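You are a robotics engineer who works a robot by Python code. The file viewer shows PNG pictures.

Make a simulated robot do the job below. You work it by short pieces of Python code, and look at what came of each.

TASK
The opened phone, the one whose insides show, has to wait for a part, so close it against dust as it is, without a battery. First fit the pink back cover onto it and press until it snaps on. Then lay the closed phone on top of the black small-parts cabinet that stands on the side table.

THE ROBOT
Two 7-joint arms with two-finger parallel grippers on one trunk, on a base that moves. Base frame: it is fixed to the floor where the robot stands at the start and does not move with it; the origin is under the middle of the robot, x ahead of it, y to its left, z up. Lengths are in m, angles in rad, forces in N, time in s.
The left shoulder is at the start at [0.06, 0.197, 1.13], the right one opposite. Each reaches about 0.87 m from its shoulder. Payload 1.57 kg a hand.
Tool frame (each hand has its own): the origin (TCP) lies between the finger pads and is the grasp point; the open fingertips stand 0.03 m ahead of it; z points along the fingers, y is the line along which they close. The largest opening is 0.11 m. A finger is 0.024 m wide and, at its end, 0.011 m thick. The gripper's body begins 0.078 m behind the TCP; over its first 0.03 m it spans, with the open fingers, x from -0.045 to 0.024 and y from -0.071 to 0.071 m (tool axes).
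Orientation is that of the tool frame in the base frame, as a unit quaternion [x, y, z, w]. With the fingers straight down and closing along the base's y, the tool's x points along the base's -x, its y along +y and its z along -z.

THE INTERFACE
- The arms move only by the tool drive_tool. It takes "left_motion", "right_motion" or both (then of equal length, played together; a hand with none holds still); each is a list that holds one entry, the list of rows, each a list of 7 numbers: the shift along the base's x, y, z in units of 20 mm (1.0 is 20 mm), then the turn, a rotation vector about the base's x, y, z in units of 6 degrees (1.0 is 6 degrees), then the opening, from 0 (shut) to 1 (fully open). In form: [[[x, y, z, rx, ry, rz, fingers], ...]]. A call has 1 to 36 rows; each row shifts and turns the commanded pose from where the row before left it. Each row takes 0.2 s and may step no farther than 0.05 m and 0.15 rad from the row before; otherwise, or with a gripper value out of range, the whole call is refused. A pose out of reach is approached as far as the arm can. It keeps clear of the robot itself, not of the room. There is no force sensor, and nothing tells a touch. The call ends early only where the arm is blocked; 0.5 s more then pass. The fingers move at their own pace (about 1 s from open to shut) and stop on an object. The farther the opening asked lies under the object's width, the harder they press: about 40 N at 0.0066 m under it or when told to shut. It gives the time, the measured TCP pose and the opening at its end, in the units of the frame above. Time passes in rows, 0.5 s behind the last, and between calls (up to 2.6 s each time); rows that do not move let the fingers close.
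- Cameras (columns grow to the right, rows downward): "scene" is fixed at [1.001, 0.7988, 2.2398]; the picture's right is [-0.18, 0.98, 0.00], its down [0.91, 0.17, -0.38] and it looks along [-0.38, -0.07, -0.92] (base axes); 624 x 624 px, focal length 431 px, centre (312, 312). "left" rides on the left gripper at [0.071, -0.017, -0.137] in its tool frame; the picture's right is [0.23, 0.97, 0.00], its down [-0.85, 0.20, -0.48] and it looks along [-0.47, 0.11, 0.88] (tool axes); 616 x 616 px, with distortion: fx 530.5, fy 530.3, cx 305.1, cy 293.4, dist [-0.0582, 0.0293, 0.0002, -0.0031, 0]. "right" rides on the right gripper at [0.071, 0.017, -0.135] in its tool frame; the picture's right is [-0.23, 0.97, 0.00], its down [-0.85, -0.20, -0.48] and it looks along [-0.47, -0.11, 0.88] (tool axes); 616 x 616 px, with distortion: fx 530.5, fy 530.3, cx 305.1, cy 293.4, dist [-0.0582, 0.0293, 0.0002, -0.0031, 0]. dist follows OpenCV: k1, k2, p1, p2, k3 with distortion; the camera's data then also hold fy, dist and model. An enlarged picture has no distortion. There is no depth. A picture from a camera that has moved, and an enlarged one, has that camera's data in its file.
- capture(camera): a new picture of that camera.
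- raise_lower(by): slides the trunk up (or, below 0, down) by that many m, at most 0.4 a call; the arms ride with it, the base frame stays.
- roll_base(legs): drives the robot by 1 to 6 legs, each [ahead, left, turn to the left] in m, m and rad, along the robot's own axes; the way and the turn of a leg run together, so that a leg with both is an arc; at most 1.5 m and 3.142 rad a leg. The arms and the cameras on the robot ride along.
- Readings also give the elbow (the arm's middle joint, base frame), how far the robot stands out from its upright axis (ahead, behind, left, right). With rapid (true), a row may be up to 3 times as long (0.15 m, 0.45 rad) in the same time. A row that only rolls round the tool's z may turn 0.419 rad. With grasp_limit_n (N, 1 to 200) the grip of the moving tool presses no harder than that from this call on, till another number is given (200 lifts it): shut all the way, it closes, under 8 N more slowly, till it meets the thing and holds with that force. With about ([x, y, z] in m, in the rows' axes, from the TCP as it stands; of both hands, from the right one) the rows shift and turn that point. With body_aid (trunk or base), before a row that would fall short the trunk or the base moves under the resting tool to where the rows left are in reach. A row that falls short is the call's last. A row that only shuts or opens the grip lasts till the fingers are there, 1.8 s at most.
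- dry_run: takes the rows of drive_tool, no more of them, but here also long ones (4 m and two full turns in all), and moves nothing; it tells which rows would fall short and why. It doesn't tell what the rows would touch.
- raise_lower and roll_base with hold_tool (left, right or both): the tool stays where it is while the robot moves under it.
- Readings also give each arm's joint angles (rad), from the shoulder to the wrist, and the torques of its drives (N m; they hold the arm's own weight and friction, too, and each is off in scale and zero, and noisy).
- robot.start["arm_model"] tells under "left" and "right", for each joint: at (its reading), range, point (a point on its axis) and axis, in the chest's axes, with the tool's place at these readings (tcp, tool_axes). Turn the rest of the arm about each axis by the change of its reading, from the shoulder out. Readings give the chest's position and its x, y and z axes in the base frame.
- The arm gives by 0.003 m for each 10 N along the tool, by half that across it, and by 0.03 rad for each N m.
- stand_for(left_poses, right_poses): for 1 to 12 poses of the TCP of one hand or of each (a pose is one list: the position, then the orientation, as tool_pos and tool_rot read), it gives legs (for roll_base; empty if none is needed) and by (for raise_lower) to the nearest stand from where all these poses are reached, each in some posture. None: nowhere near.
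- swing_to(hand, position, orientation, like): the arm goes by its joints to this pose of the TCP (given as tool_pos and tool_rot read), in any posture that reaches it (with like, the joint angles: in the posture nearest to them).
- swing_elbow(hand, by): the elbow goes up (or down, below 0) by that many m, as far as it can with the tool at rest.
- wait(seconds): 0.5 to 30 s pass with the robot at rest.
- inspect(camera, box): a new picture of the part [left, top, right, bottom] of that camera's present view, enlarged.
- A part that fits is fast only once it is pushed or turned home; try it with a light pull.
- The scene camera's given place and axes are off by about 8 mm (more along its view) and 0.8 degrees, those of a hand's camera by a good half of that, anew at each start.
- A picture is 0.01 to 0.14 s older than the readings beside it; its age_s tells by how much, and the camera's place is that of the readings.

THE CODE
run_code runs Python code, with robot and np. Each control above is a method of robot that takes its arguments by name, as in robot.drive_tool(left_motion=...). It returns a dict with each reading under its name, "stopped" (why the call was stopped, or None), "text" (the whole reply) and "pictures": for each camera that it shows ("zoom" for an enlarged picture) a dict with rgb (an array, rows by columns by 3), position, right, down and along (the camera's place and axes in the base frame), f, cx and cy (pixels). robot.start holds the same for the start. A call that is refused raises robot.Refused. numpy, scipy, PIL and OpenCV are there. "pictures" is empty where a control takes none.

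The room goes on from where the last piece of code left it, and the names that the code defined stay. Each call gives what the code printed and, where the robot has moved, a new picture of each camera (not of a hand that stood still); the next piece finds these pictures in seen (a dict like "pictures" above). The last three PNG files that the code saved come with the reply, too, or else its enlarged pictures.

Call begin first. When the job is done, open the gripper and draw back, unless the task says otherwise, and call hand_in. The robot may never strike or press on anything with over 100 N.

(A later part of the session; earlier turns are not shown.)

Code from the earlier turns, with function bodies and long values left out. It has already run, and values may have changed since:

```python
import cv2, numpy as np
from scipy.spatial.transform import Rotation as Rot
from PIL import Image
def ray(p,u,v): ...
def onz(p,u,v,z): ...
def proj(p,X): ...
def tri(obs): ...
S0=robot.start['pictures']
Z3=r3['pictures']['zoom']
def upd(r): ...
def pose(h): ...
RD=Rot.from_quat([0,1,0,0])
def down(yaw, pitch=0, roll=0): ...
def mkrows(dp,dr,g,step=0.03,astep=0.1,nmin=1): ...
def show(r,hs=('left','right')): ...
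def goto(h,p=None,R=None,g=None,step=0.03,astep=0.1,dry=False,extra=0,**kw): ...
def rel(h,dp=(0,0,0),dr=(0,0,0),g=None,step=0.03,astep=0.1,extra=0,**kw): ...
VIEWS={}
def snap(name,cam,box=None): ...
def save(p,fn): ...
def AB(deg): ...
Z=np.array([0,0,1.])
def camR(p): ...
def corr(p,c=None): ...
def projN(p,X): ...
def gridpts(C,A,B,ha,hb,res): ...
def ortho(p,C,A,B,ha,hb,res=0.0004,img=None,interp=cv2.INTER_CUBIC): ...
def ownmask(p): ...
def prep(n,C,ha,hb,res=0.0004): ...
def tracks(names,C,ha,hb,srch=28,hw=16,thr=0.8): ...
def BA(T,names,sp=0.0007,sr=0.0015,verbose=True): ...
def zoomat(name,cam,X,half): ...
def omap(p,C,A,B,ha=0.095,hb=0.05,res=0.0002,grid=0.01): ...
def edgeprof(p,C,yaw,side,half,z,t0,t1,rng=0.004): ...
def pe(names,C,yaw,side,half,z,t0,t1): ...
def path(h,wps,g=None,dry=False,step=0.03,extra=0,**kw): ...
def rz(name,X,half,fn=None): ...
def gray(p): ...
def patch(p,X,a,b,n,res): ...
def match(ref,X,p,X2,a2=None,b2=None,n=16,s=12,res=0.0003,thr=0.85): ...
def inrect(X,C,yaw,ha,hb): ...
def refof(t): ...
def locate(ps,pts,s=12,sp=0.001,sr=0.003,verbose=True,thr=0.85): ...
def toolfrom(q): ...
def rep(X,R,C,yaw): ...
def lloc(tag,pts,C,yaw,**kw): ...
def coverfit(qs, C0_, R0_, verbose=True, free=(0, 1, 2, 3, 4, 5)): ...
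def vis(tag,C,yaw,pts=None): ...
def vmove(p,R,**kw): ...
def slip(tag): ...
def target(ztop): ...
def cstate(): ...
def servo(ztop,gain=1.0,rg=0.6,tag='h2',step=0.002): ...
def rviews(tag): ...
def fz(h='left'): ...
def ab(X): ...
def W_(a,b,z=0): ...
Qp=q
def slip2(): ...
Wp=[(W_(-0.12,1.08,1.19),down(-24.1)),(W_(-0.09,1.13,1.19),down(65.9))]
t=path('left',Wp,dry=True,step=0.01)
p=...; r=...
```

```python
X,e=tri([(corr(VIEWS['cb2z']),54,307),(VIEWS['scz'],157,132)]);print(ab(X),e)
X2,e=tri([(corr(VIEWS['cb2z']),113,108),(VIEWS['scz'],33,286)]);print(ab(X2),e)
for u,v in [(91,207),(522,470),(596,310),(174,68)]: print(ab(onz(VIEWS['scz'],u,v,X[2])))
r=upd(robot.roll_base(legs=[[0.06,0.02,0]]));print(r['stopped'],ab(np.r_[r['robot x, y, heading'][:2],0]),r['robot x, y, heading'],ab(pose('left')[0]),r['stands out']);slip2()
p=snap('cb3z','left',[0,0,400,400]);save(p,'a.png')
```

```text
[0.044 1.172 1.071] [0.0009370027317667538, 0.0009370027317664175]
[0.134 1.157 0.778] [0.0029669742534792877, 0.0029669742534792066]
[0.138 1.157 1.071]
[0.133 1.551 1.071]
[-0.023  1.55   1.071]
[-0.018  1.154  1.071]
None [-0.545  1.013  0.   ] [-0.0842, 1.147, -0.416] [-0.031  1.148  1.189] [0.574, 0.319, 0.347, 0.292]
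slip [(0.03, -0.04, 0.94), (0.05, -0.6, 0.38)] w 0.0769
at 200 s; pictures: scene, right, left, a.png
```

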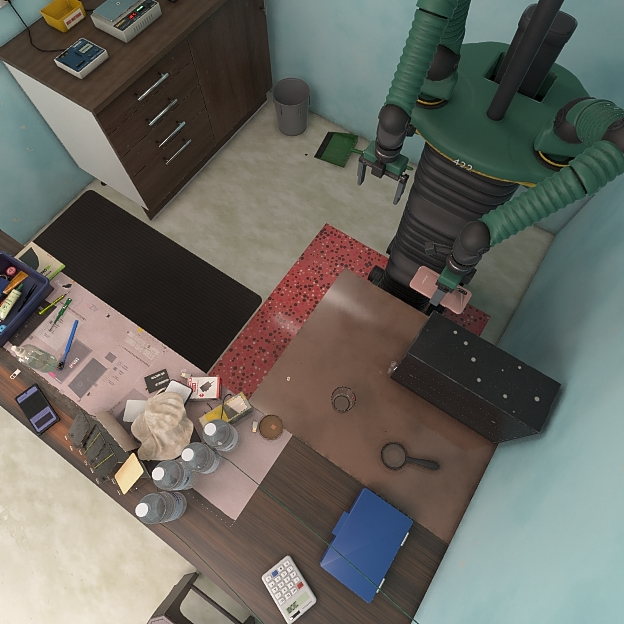

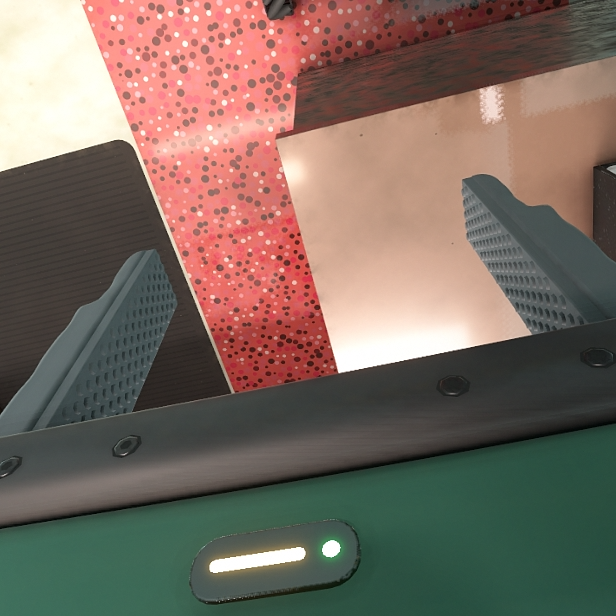

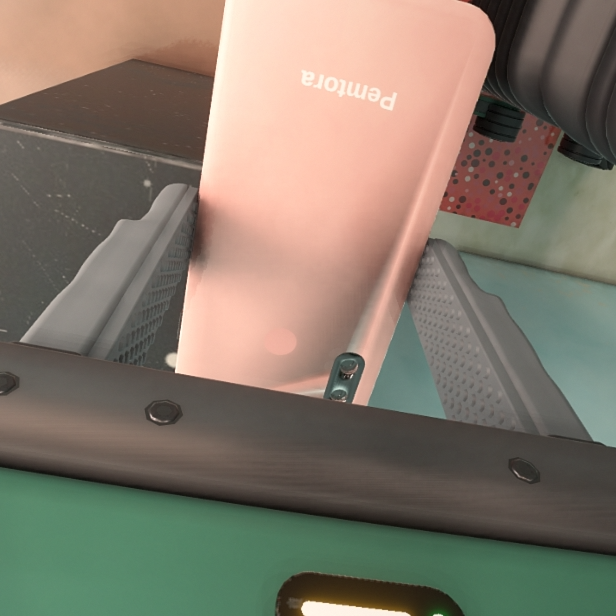

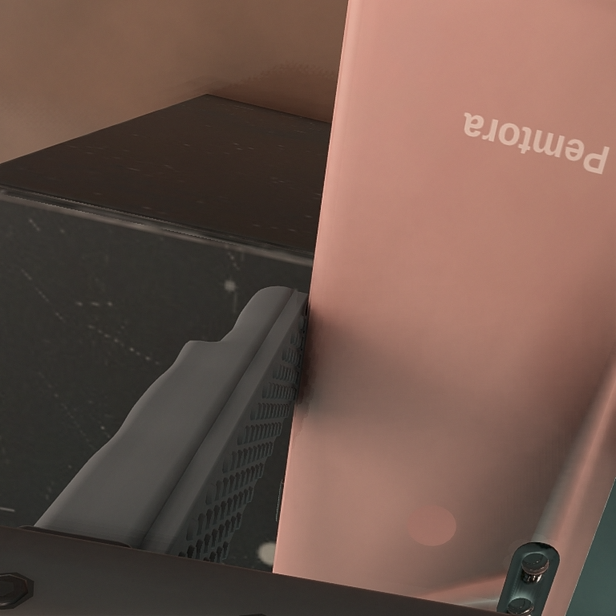

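```python
print(tri([(corr(VIEWS['cb2z']),54,307),(corr(VIEWS['cb3z']),230,286)]))
Wp=[(W_(0.0,1.23,1.18),down(65.9)),(W_(0.055,1.30,1.16),down(65.9)),(W_(0.055,1.30,1.09),down(65.9))]
t=path('left',Wp,dry=True,step=0.01);print(t)
if 'short' not in t:
    r=goto('left',*Wp[0],step=0.01,extra=2);print(r['stands out'],ab(np.array(r['left_elbow'])))
    p=snap('cb4z','left',[0,0,400,400]);save(p,'a.png')
    r=goto('left',*Wp[1],step=0.01,extra=2);print(r['stands out'],ab(np.array(r['left_elbow'])));slip2()
    p=snap('cb5z','left',[0,0,400,400]);save(p,'b.png');p=snap('cb5','left')
    print(r['text'])
```

```text
(array([0.5278, 1.0551, 1.0554]), [0.0007192760626469161, 0.0007192760626474377])
every row is in reach
left [0.5031 1.1207 1.1798] ypr [66.01 -0.06  0.1 ] w 0.0769 tq [0.01, -16.69, 3.94, -5.1, -0.06, -0.09, 0.07]
[0.604, 0.319, 0.388, 0.292] [-0.246  1.332  1.592]
left [0.5809 1.1654 1.1608] ypr [65.6  -0.23 -0.28] w 0.0769 tq [0.14, -19.72, 4.32, -5.39, -0.03, -0.06, 0.04]
[0.657, 0.319, 0.408, 0.292] [-0.229  1.351  1.538]
slip [(0.03, -0.04, 0.94), (0.11, -0.7, 0.37)] w 0.0769
clock: 206.0
left_tool_pos: [0.5809, 1.1654, 1.1608]
left_tool_rot: [-0.542, 0.841, -0.001, 0.003]
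left_grip_width: 0.0769
left_joint angles: [0.565, 1.133, 0.749, 1.251, 2.346, -1.047, -1.304]
left_joint torques: [0.14, -19.72, 4.32, -5.39, -0.03, -0.06, 0.04]
left_elbow: [0.3426, 1.3269, 1.5378]
right_tool_pos: [0.1757, 0.8491, 1.2317]
right_tool_rot: [0.211, 0.977, 0.002, 0.0]
right_grip_width: 0.1098
right_joint angles: [-0.108, 0.236, -0.024, 2.367, 0.019, 0.538, 0.077]
right_joint torques: [0.27, -8.27, 0.02, -3.15, -0.1, 0.02, 0.03]
right_elbow: [-0.0078, 0.9123, 1.7218]
left joints allow a turn about the tool's z of: [1.745, -4.538]
trunk travel left (down, up): [-0.925, 0.065]
robot x, y, heading: [-0.0843, 1.147, -0.416]
stands out: [0.657, 0.319, 0.408, 0.292]
chest position: [-0.081, 1.1487, 1.4301]
chest axes: [[0.9148, -0.4038, -0.0025], [0.4038, 0.9148, -0.0008], [0.0026, -0.0003, 1.0]]
at 206 s; pictures: scene, left, a.png, b.png
```

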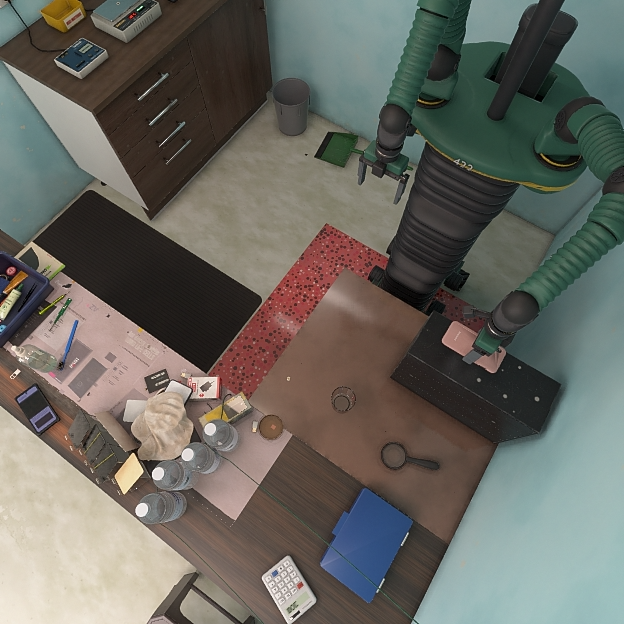

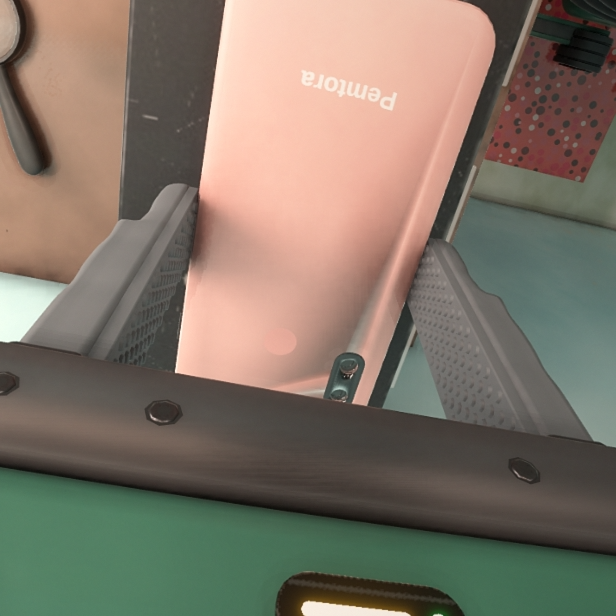

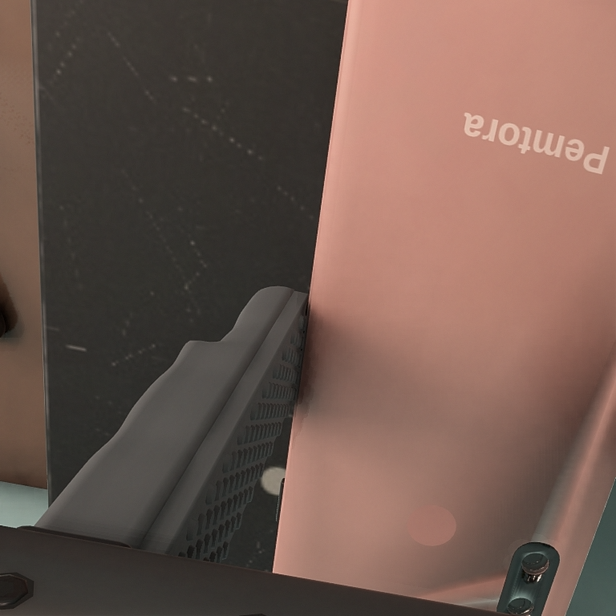

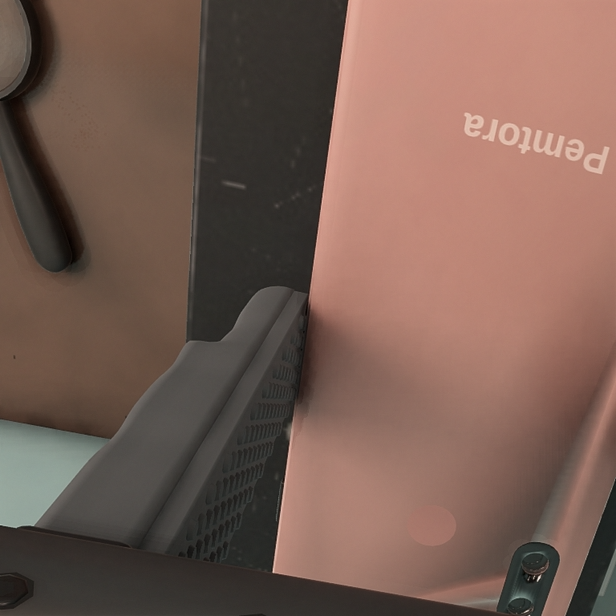

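```python
c3,c4,c5=[corr(VIEWS[n]) for n in ('cb3z','cb4z','cb5z')]
X,e=tri([(c4,77,349),(c5,235,185)]);print(ab(X),X[2],e)
X1,e=tri([(c4,175,79),(c3,81,304)]);print(ab(X1),X1[2],e)
ZT=(X[2]+X1[2])/2
for p,u,v in [(c4,32,20),(c4,47,480),(c5,201,20),(c5,188,330),(c3,10,190),(c3,300,260)]: print(ab(onz(p,u,v,ZT)))
c=corr(VIEWS['cb5'])
for u,v in [(531,5),(462,195),(383,395)]: print('front',ab(onz(c,u,v,ZT)))
RQ=W_(-0.17,1.08,ZT+0.045)
Wp=[(W_(-0.12,0.93,1.2),down(0,15)),(RQ,down(-24+45,52))]
t=path('right',Wp,dry=True);print(t)
```

```text
[0.13  1.289 1.058] 1.057730623541981 [3.38547730737469e-05, 3.385477307387698e-05]
[0.099 1.193 1.063] 1.06269569047784 [1.7613468775475884e-05, 1.7613468775650742e-05]
[0.14  1.187 1.06 ]
[0.14  1.344 1.06 ]
[0.141 1.247 1.06 ]
[0.14  1.336 1.06 ]
[0.122 1.16  1.06 ]
[0.028 1.162 1.06 ]
front [-0.018  1.209  1.06 ]
front [-0.018  1.292  1.06 ]
front [-0.016  1.418  1.06 ]
every row is in reach
at 206 s; pictures: scene
```

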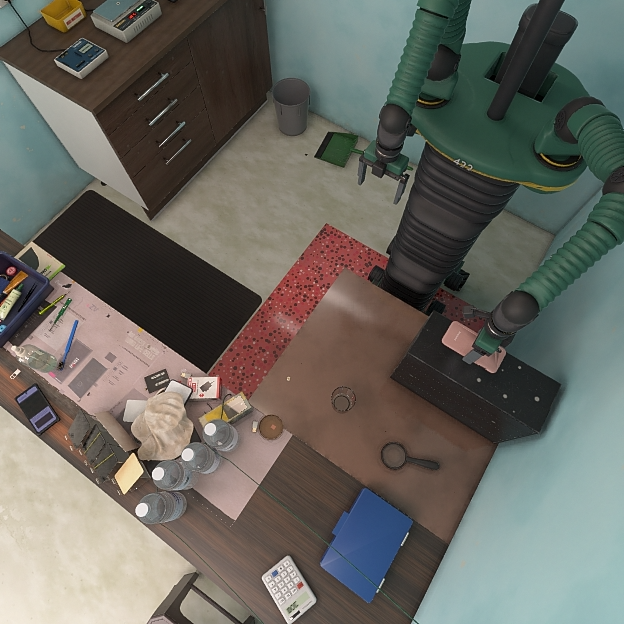

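```python
r=path('right',Wp,extra=1)
TG=W_(0.061,1.32,0)
tpg,tRg=toolfrom(Qp[0]);print((tRg*RD.inv()).as_euler('ZYX',degrees=True))
RT=Rot.from_euler('z',90,degrees=True)*tRg
r=goto('left',TG+Z*1.105,RT,step=0.006,extra=3);slip2()
p=rz('t1',TG+Z*1.065,100,'a.png')
p=snap('cb6z','left',[0,0,400,400]);save(p,'b.png')
```

```text
right [0.2874 1.0547 1.1049] ypr [ 21.31 -52.11  -0.28] w 0.1098 tq [0.28, -12.45, 1.76, 1.19, -0.42, -0.92, 0.04]
[-23.9022  -0.0048   0.1632]
left [0.5948 1.1825 1.1053] ypr [66.17  0.13  0.22] w 0.0769 tq [0.22, -20.42, 3.94, -5.34, 0.01, -0.11, -0.02]
slip [(0.04, -0.04, 0.94), (0.09, -0.74, 0.37)] w 0.0769
at 212 s; pictures: scene, right, left, a.png, b.png
```

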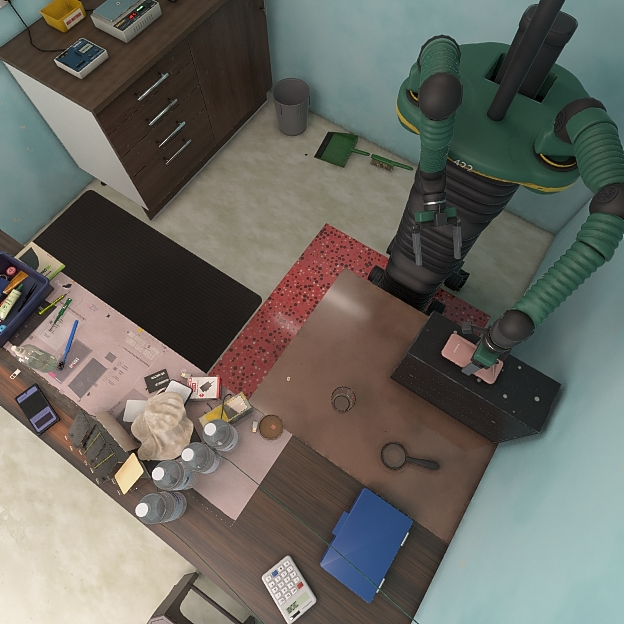

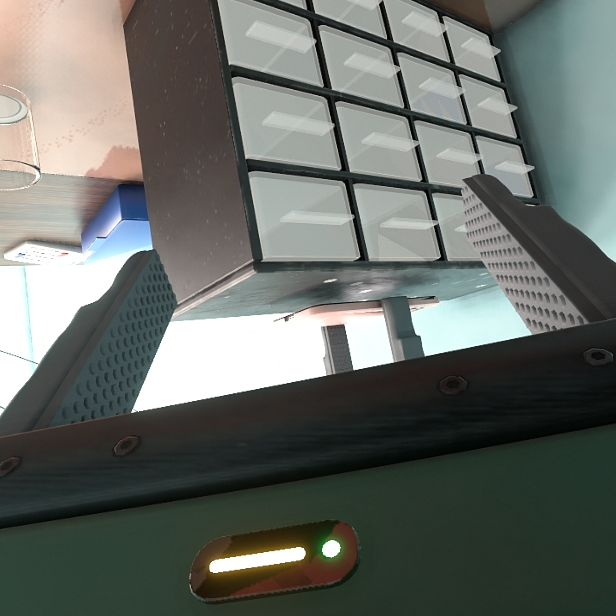

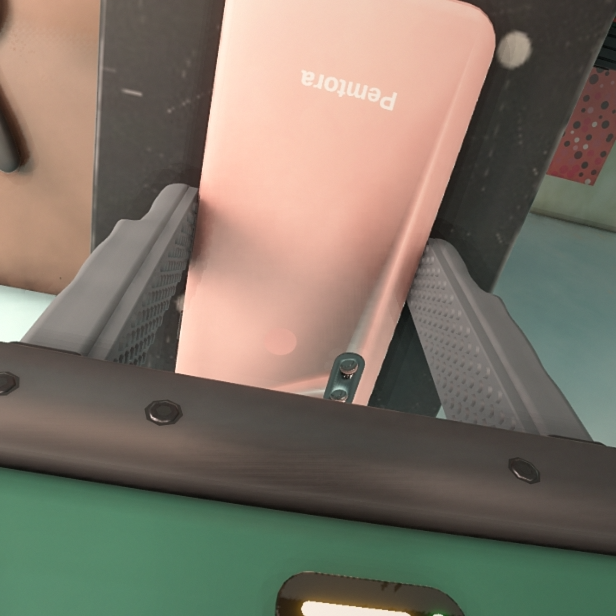

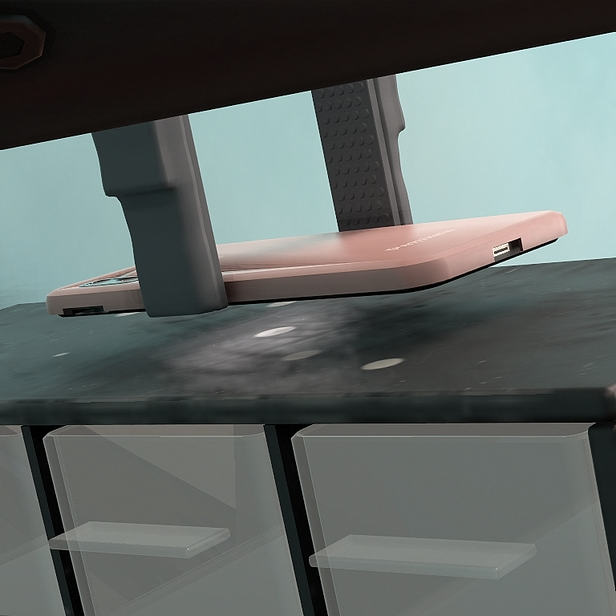

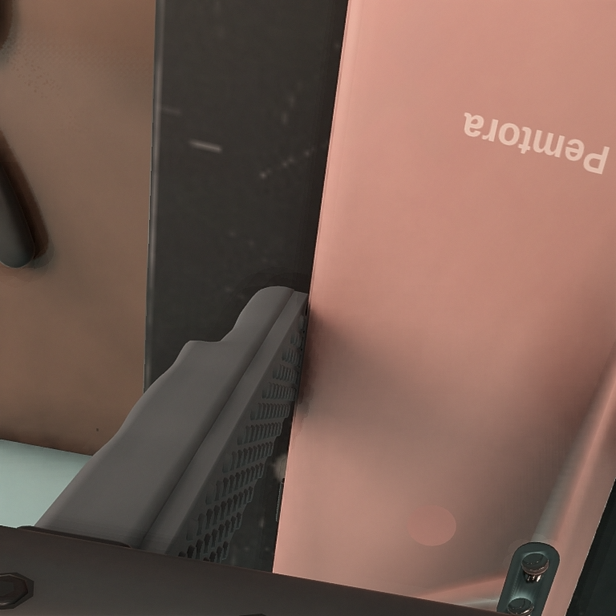

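```python
c6=corr(VIEWS['cb6z'])
print(tri([(c4,77,349),(c5,235,185),(c6,206,147)]))
r=rel('left',-0.008*Z,step=0.002,extra=2)
tq0=np.array(r['left_joint torques'])
for i in range(9):
    r=rel('left',-0.0015*Z,step=0.0008,extra=2);F=fz()
    cp=dict(robot.capture(camera='left')['pictures']['left'],cam='left')
    print('Fz',round(F,1),'z',toolfrom(corr(cp))[0][2].round(4))
    if F<-4:break
slip2()
p=rz('t2',TG+Z*1.065,100,'a.png')
```

```text
(array([0.6435, 1.123 , 1.0592]), [0.0001438917345229247, 0.000457733746715436, 0.0005066380738740542])
left [0.5958 1.1821 1.0971] ypr [66.17  0.13  0.22] w 0.0769 tq [0.26, -20.75, 4.01, -4.7, 0.05, -0.07, 0.04]
left [0.5942 1.1834 1.0958] ypr [66.17  0.13  0.22] w 0.0769 tq [0.0, -20.37, 4.14, -4.86, 0.0, -0.03, 0.0]
Fz -0.4 z 1.0942
left [0.595  1.1827 1.0928] ypr [66.17  0.13  0.22] w 0.0769 tq [0.03, -20.19, 3.88, -4.79, 0.02, -0.09, -0.02]
Fz -0.9 z 1.0931
left [0.5944 1.1821 1.0916] ypr [66.17  0.13  0.22] w 0.0769 tq [0.44, -19.54, 3.7, -4.48, -0.06, 0.03, 0.05]
Fz -2.1 z 1.0919
left [0.595  1.1816 1.0904] ypr [66.17  0.13  0.22] w 0.0769 tq [0.32, -20.28, 3.76, -4.63, 0.05, 0.05, 0.02]
Fz -0.9 z 1.0901
left [0.5949 1.1818 1.0904] ypr [66.17  0.13  0.22] w 0.0769 tq [0.5, -18.3, 3.09, -3.98, 0.1, -0.16, 0.0]
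Fz -4.6 z 1.0901
slip [(-0.0, -0.14, 0.94), (0.15, -0.57, 0.37)] w 0.0769
at 218 s; pictures: scene, left, a.png
```

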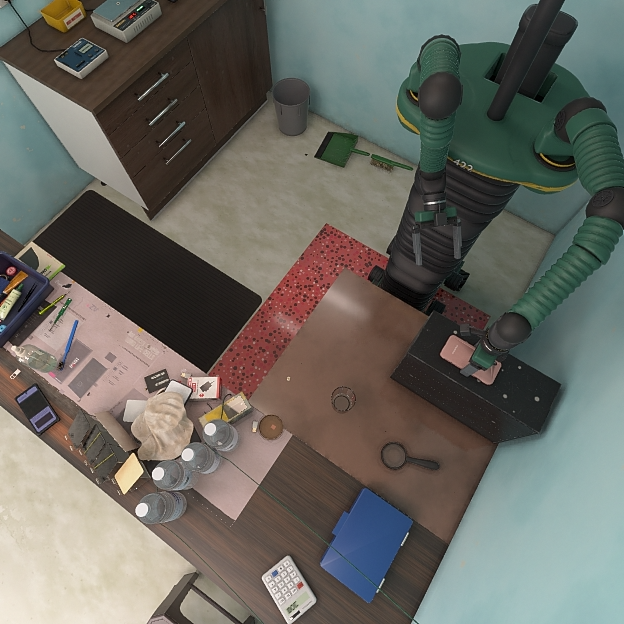

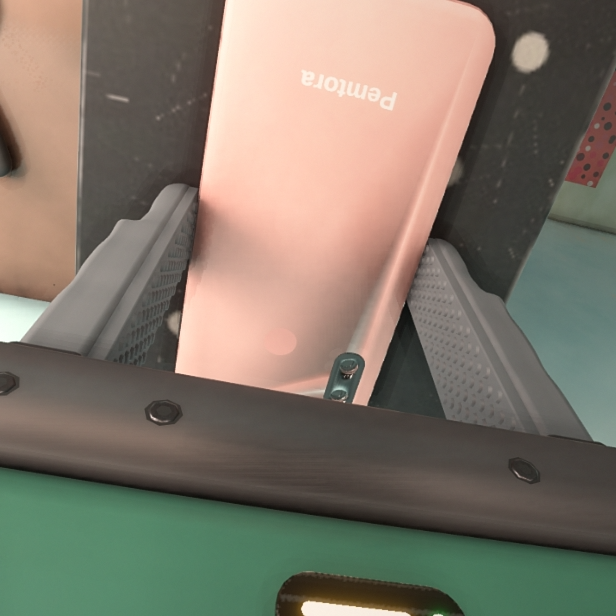

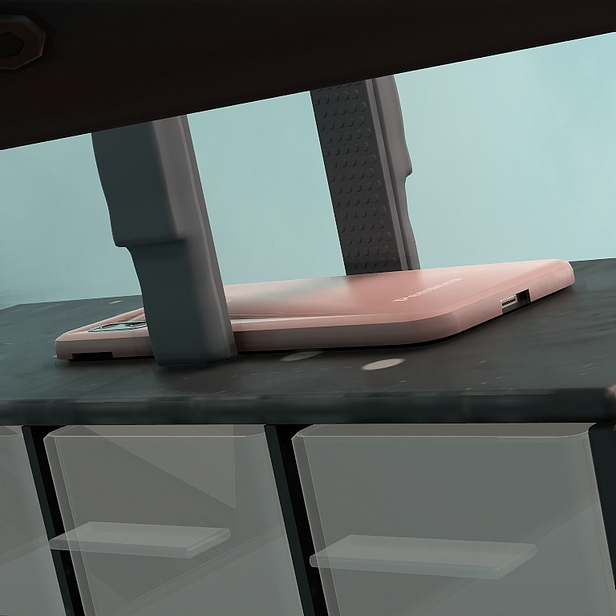

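```python
r=rel('left',0.0008*Z,extra=1)
r=rel('left',g=0.92,extra=5)
r=rel('left',0.03*Z,step=0.005)
r=rel('left',0.09*Z,g=1.0,step=0.02,extra=1)
p=snap('end1','left');save(p,'b.png')
Wp=[(W_(-0.13,1.2,1.24),down(30))]
t=path('left',Wp,dry=True);print(t)
if 'short' not in t: r=path('left',Wp,step=0.02,extra=1)
p=rz('t3',TG+Z*1.065,100,'a.png')
p=snap('scz2','scene',[380,290,570,480]);save(p,'c.png')
```

```text
left [0.5949 1.1818 1.0904] ypr [66.17  0.13  0.22] w 0.0769 tq [0.14, -18.07, 3.4, -3.98, 0.14, -0.18, 0.05]
left [0.5936 1.1813 1.0903] ypr [66.33  0.19  0.13] w 0.1003 tq [-0.43, -19.03, 3.78, -4.63, 0.0, 0.47, 0.01]
left [0.5954 1.1801 1.1208] ypr [66.17  0.23  0.28] w 0.1007 tq [0.0, -19.0, 3.65, -5.06, 0.0, -0.14, 0.01]
left [0.5958 1.1821 1.2101] ypr [66.17  0.26  0.44] w 0.1097 tq [0.4, -19.52, 3.9, -5.03, 0.03, -0.03, 0.1]
every row is in reach
left [0.3705 1.147  1.2392] ypr [29.91  0.06 -0.22] w 0.1097 tq [0.5, -9.56, 3.55, -4.73, 0.09, -0.14, -0.01]
at 227 s; pictures: scene, left, b.png, a.png, c.png
```

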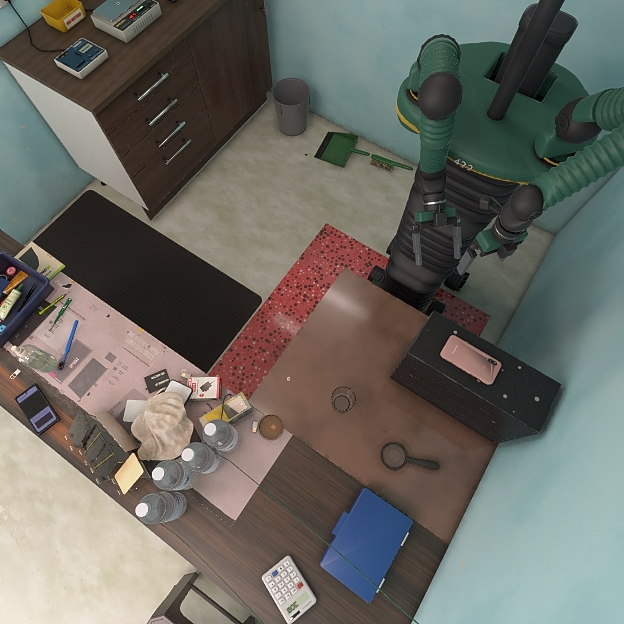

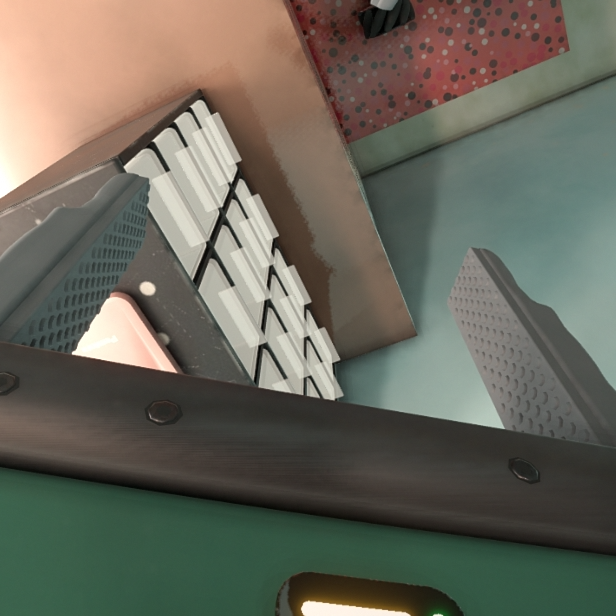

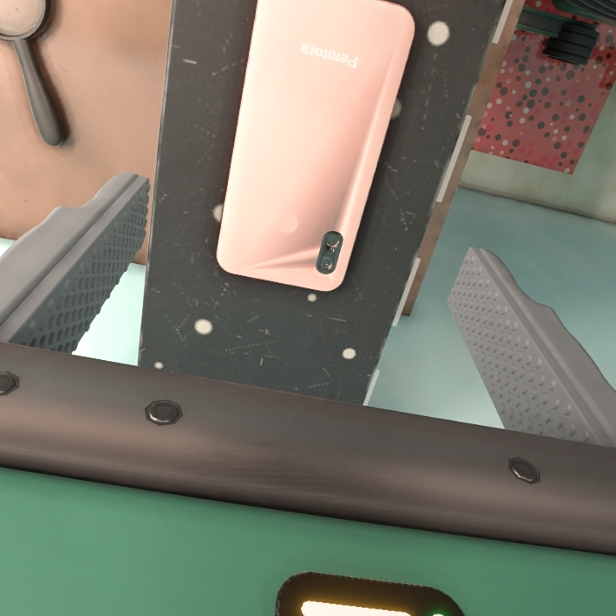

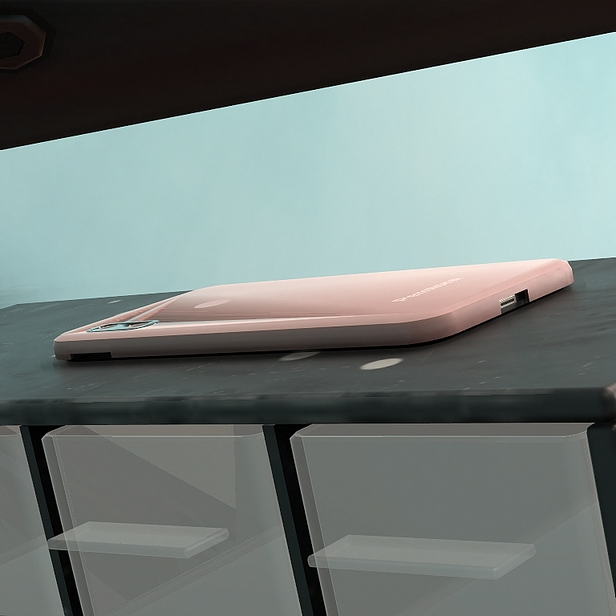

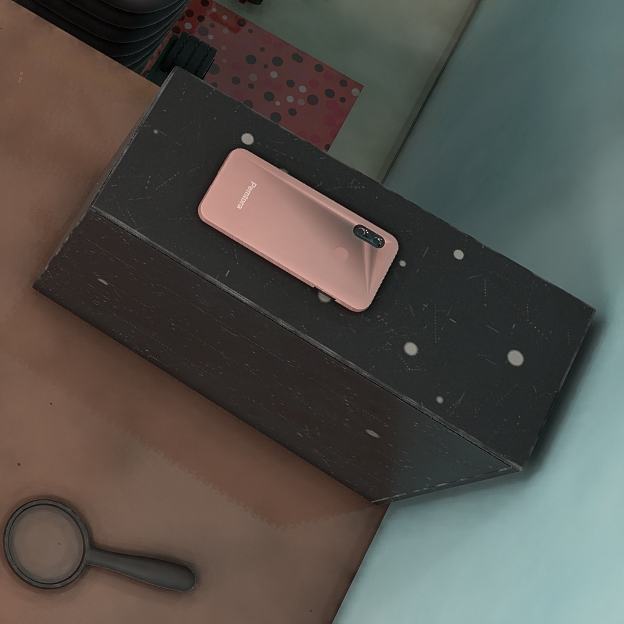

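```python
r=upd(robot.wait(seconds=2));print(r['stands out'],ab(np.array(r['left_elbow'])))
p=snap('fin','scene',[0,220,260,480])
Image.fromarray(np.hstack([Z3['rgb'],p['rgb']])).save('a.png')
s=snap('fin2','scene')
d=np.abs(cv2.GaussianBlur(s['rgb'],(0,0),1).astype(int)-cv2.GaussianBlur(S0['scene']['rgb'],(0,0),1)).max(2)
Image.fromarray(np.clip(d*4,0,255).astype(np.uint8)).save('b.png')
```

```text
[0.482, 0.32, 0.391, 0.292] [-0.339  1.334  1.674]
at 229 s; pictures: scene, a.png, b.png
```

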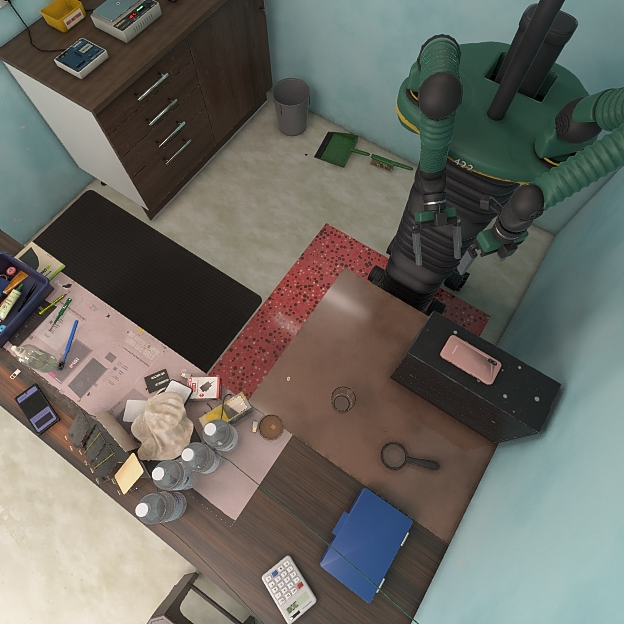

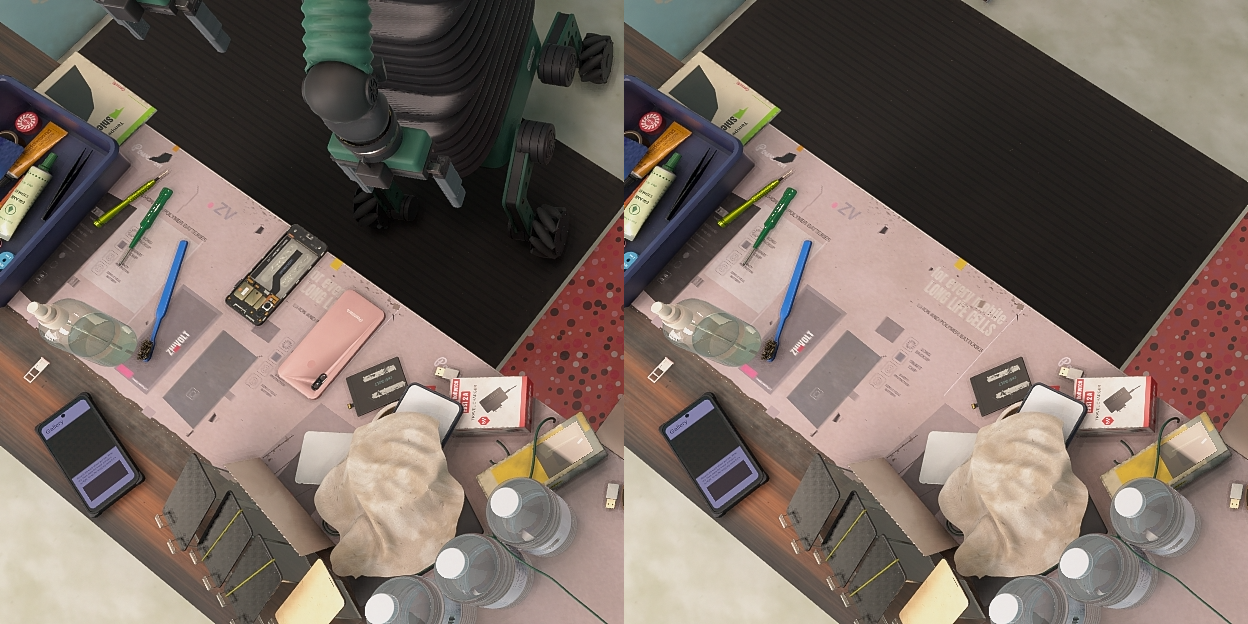

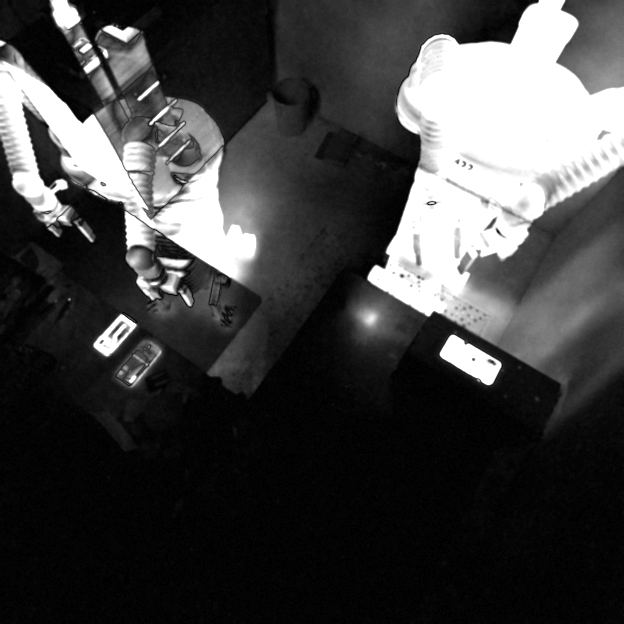

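Request:
hand_in()

```text
Handed in.
```

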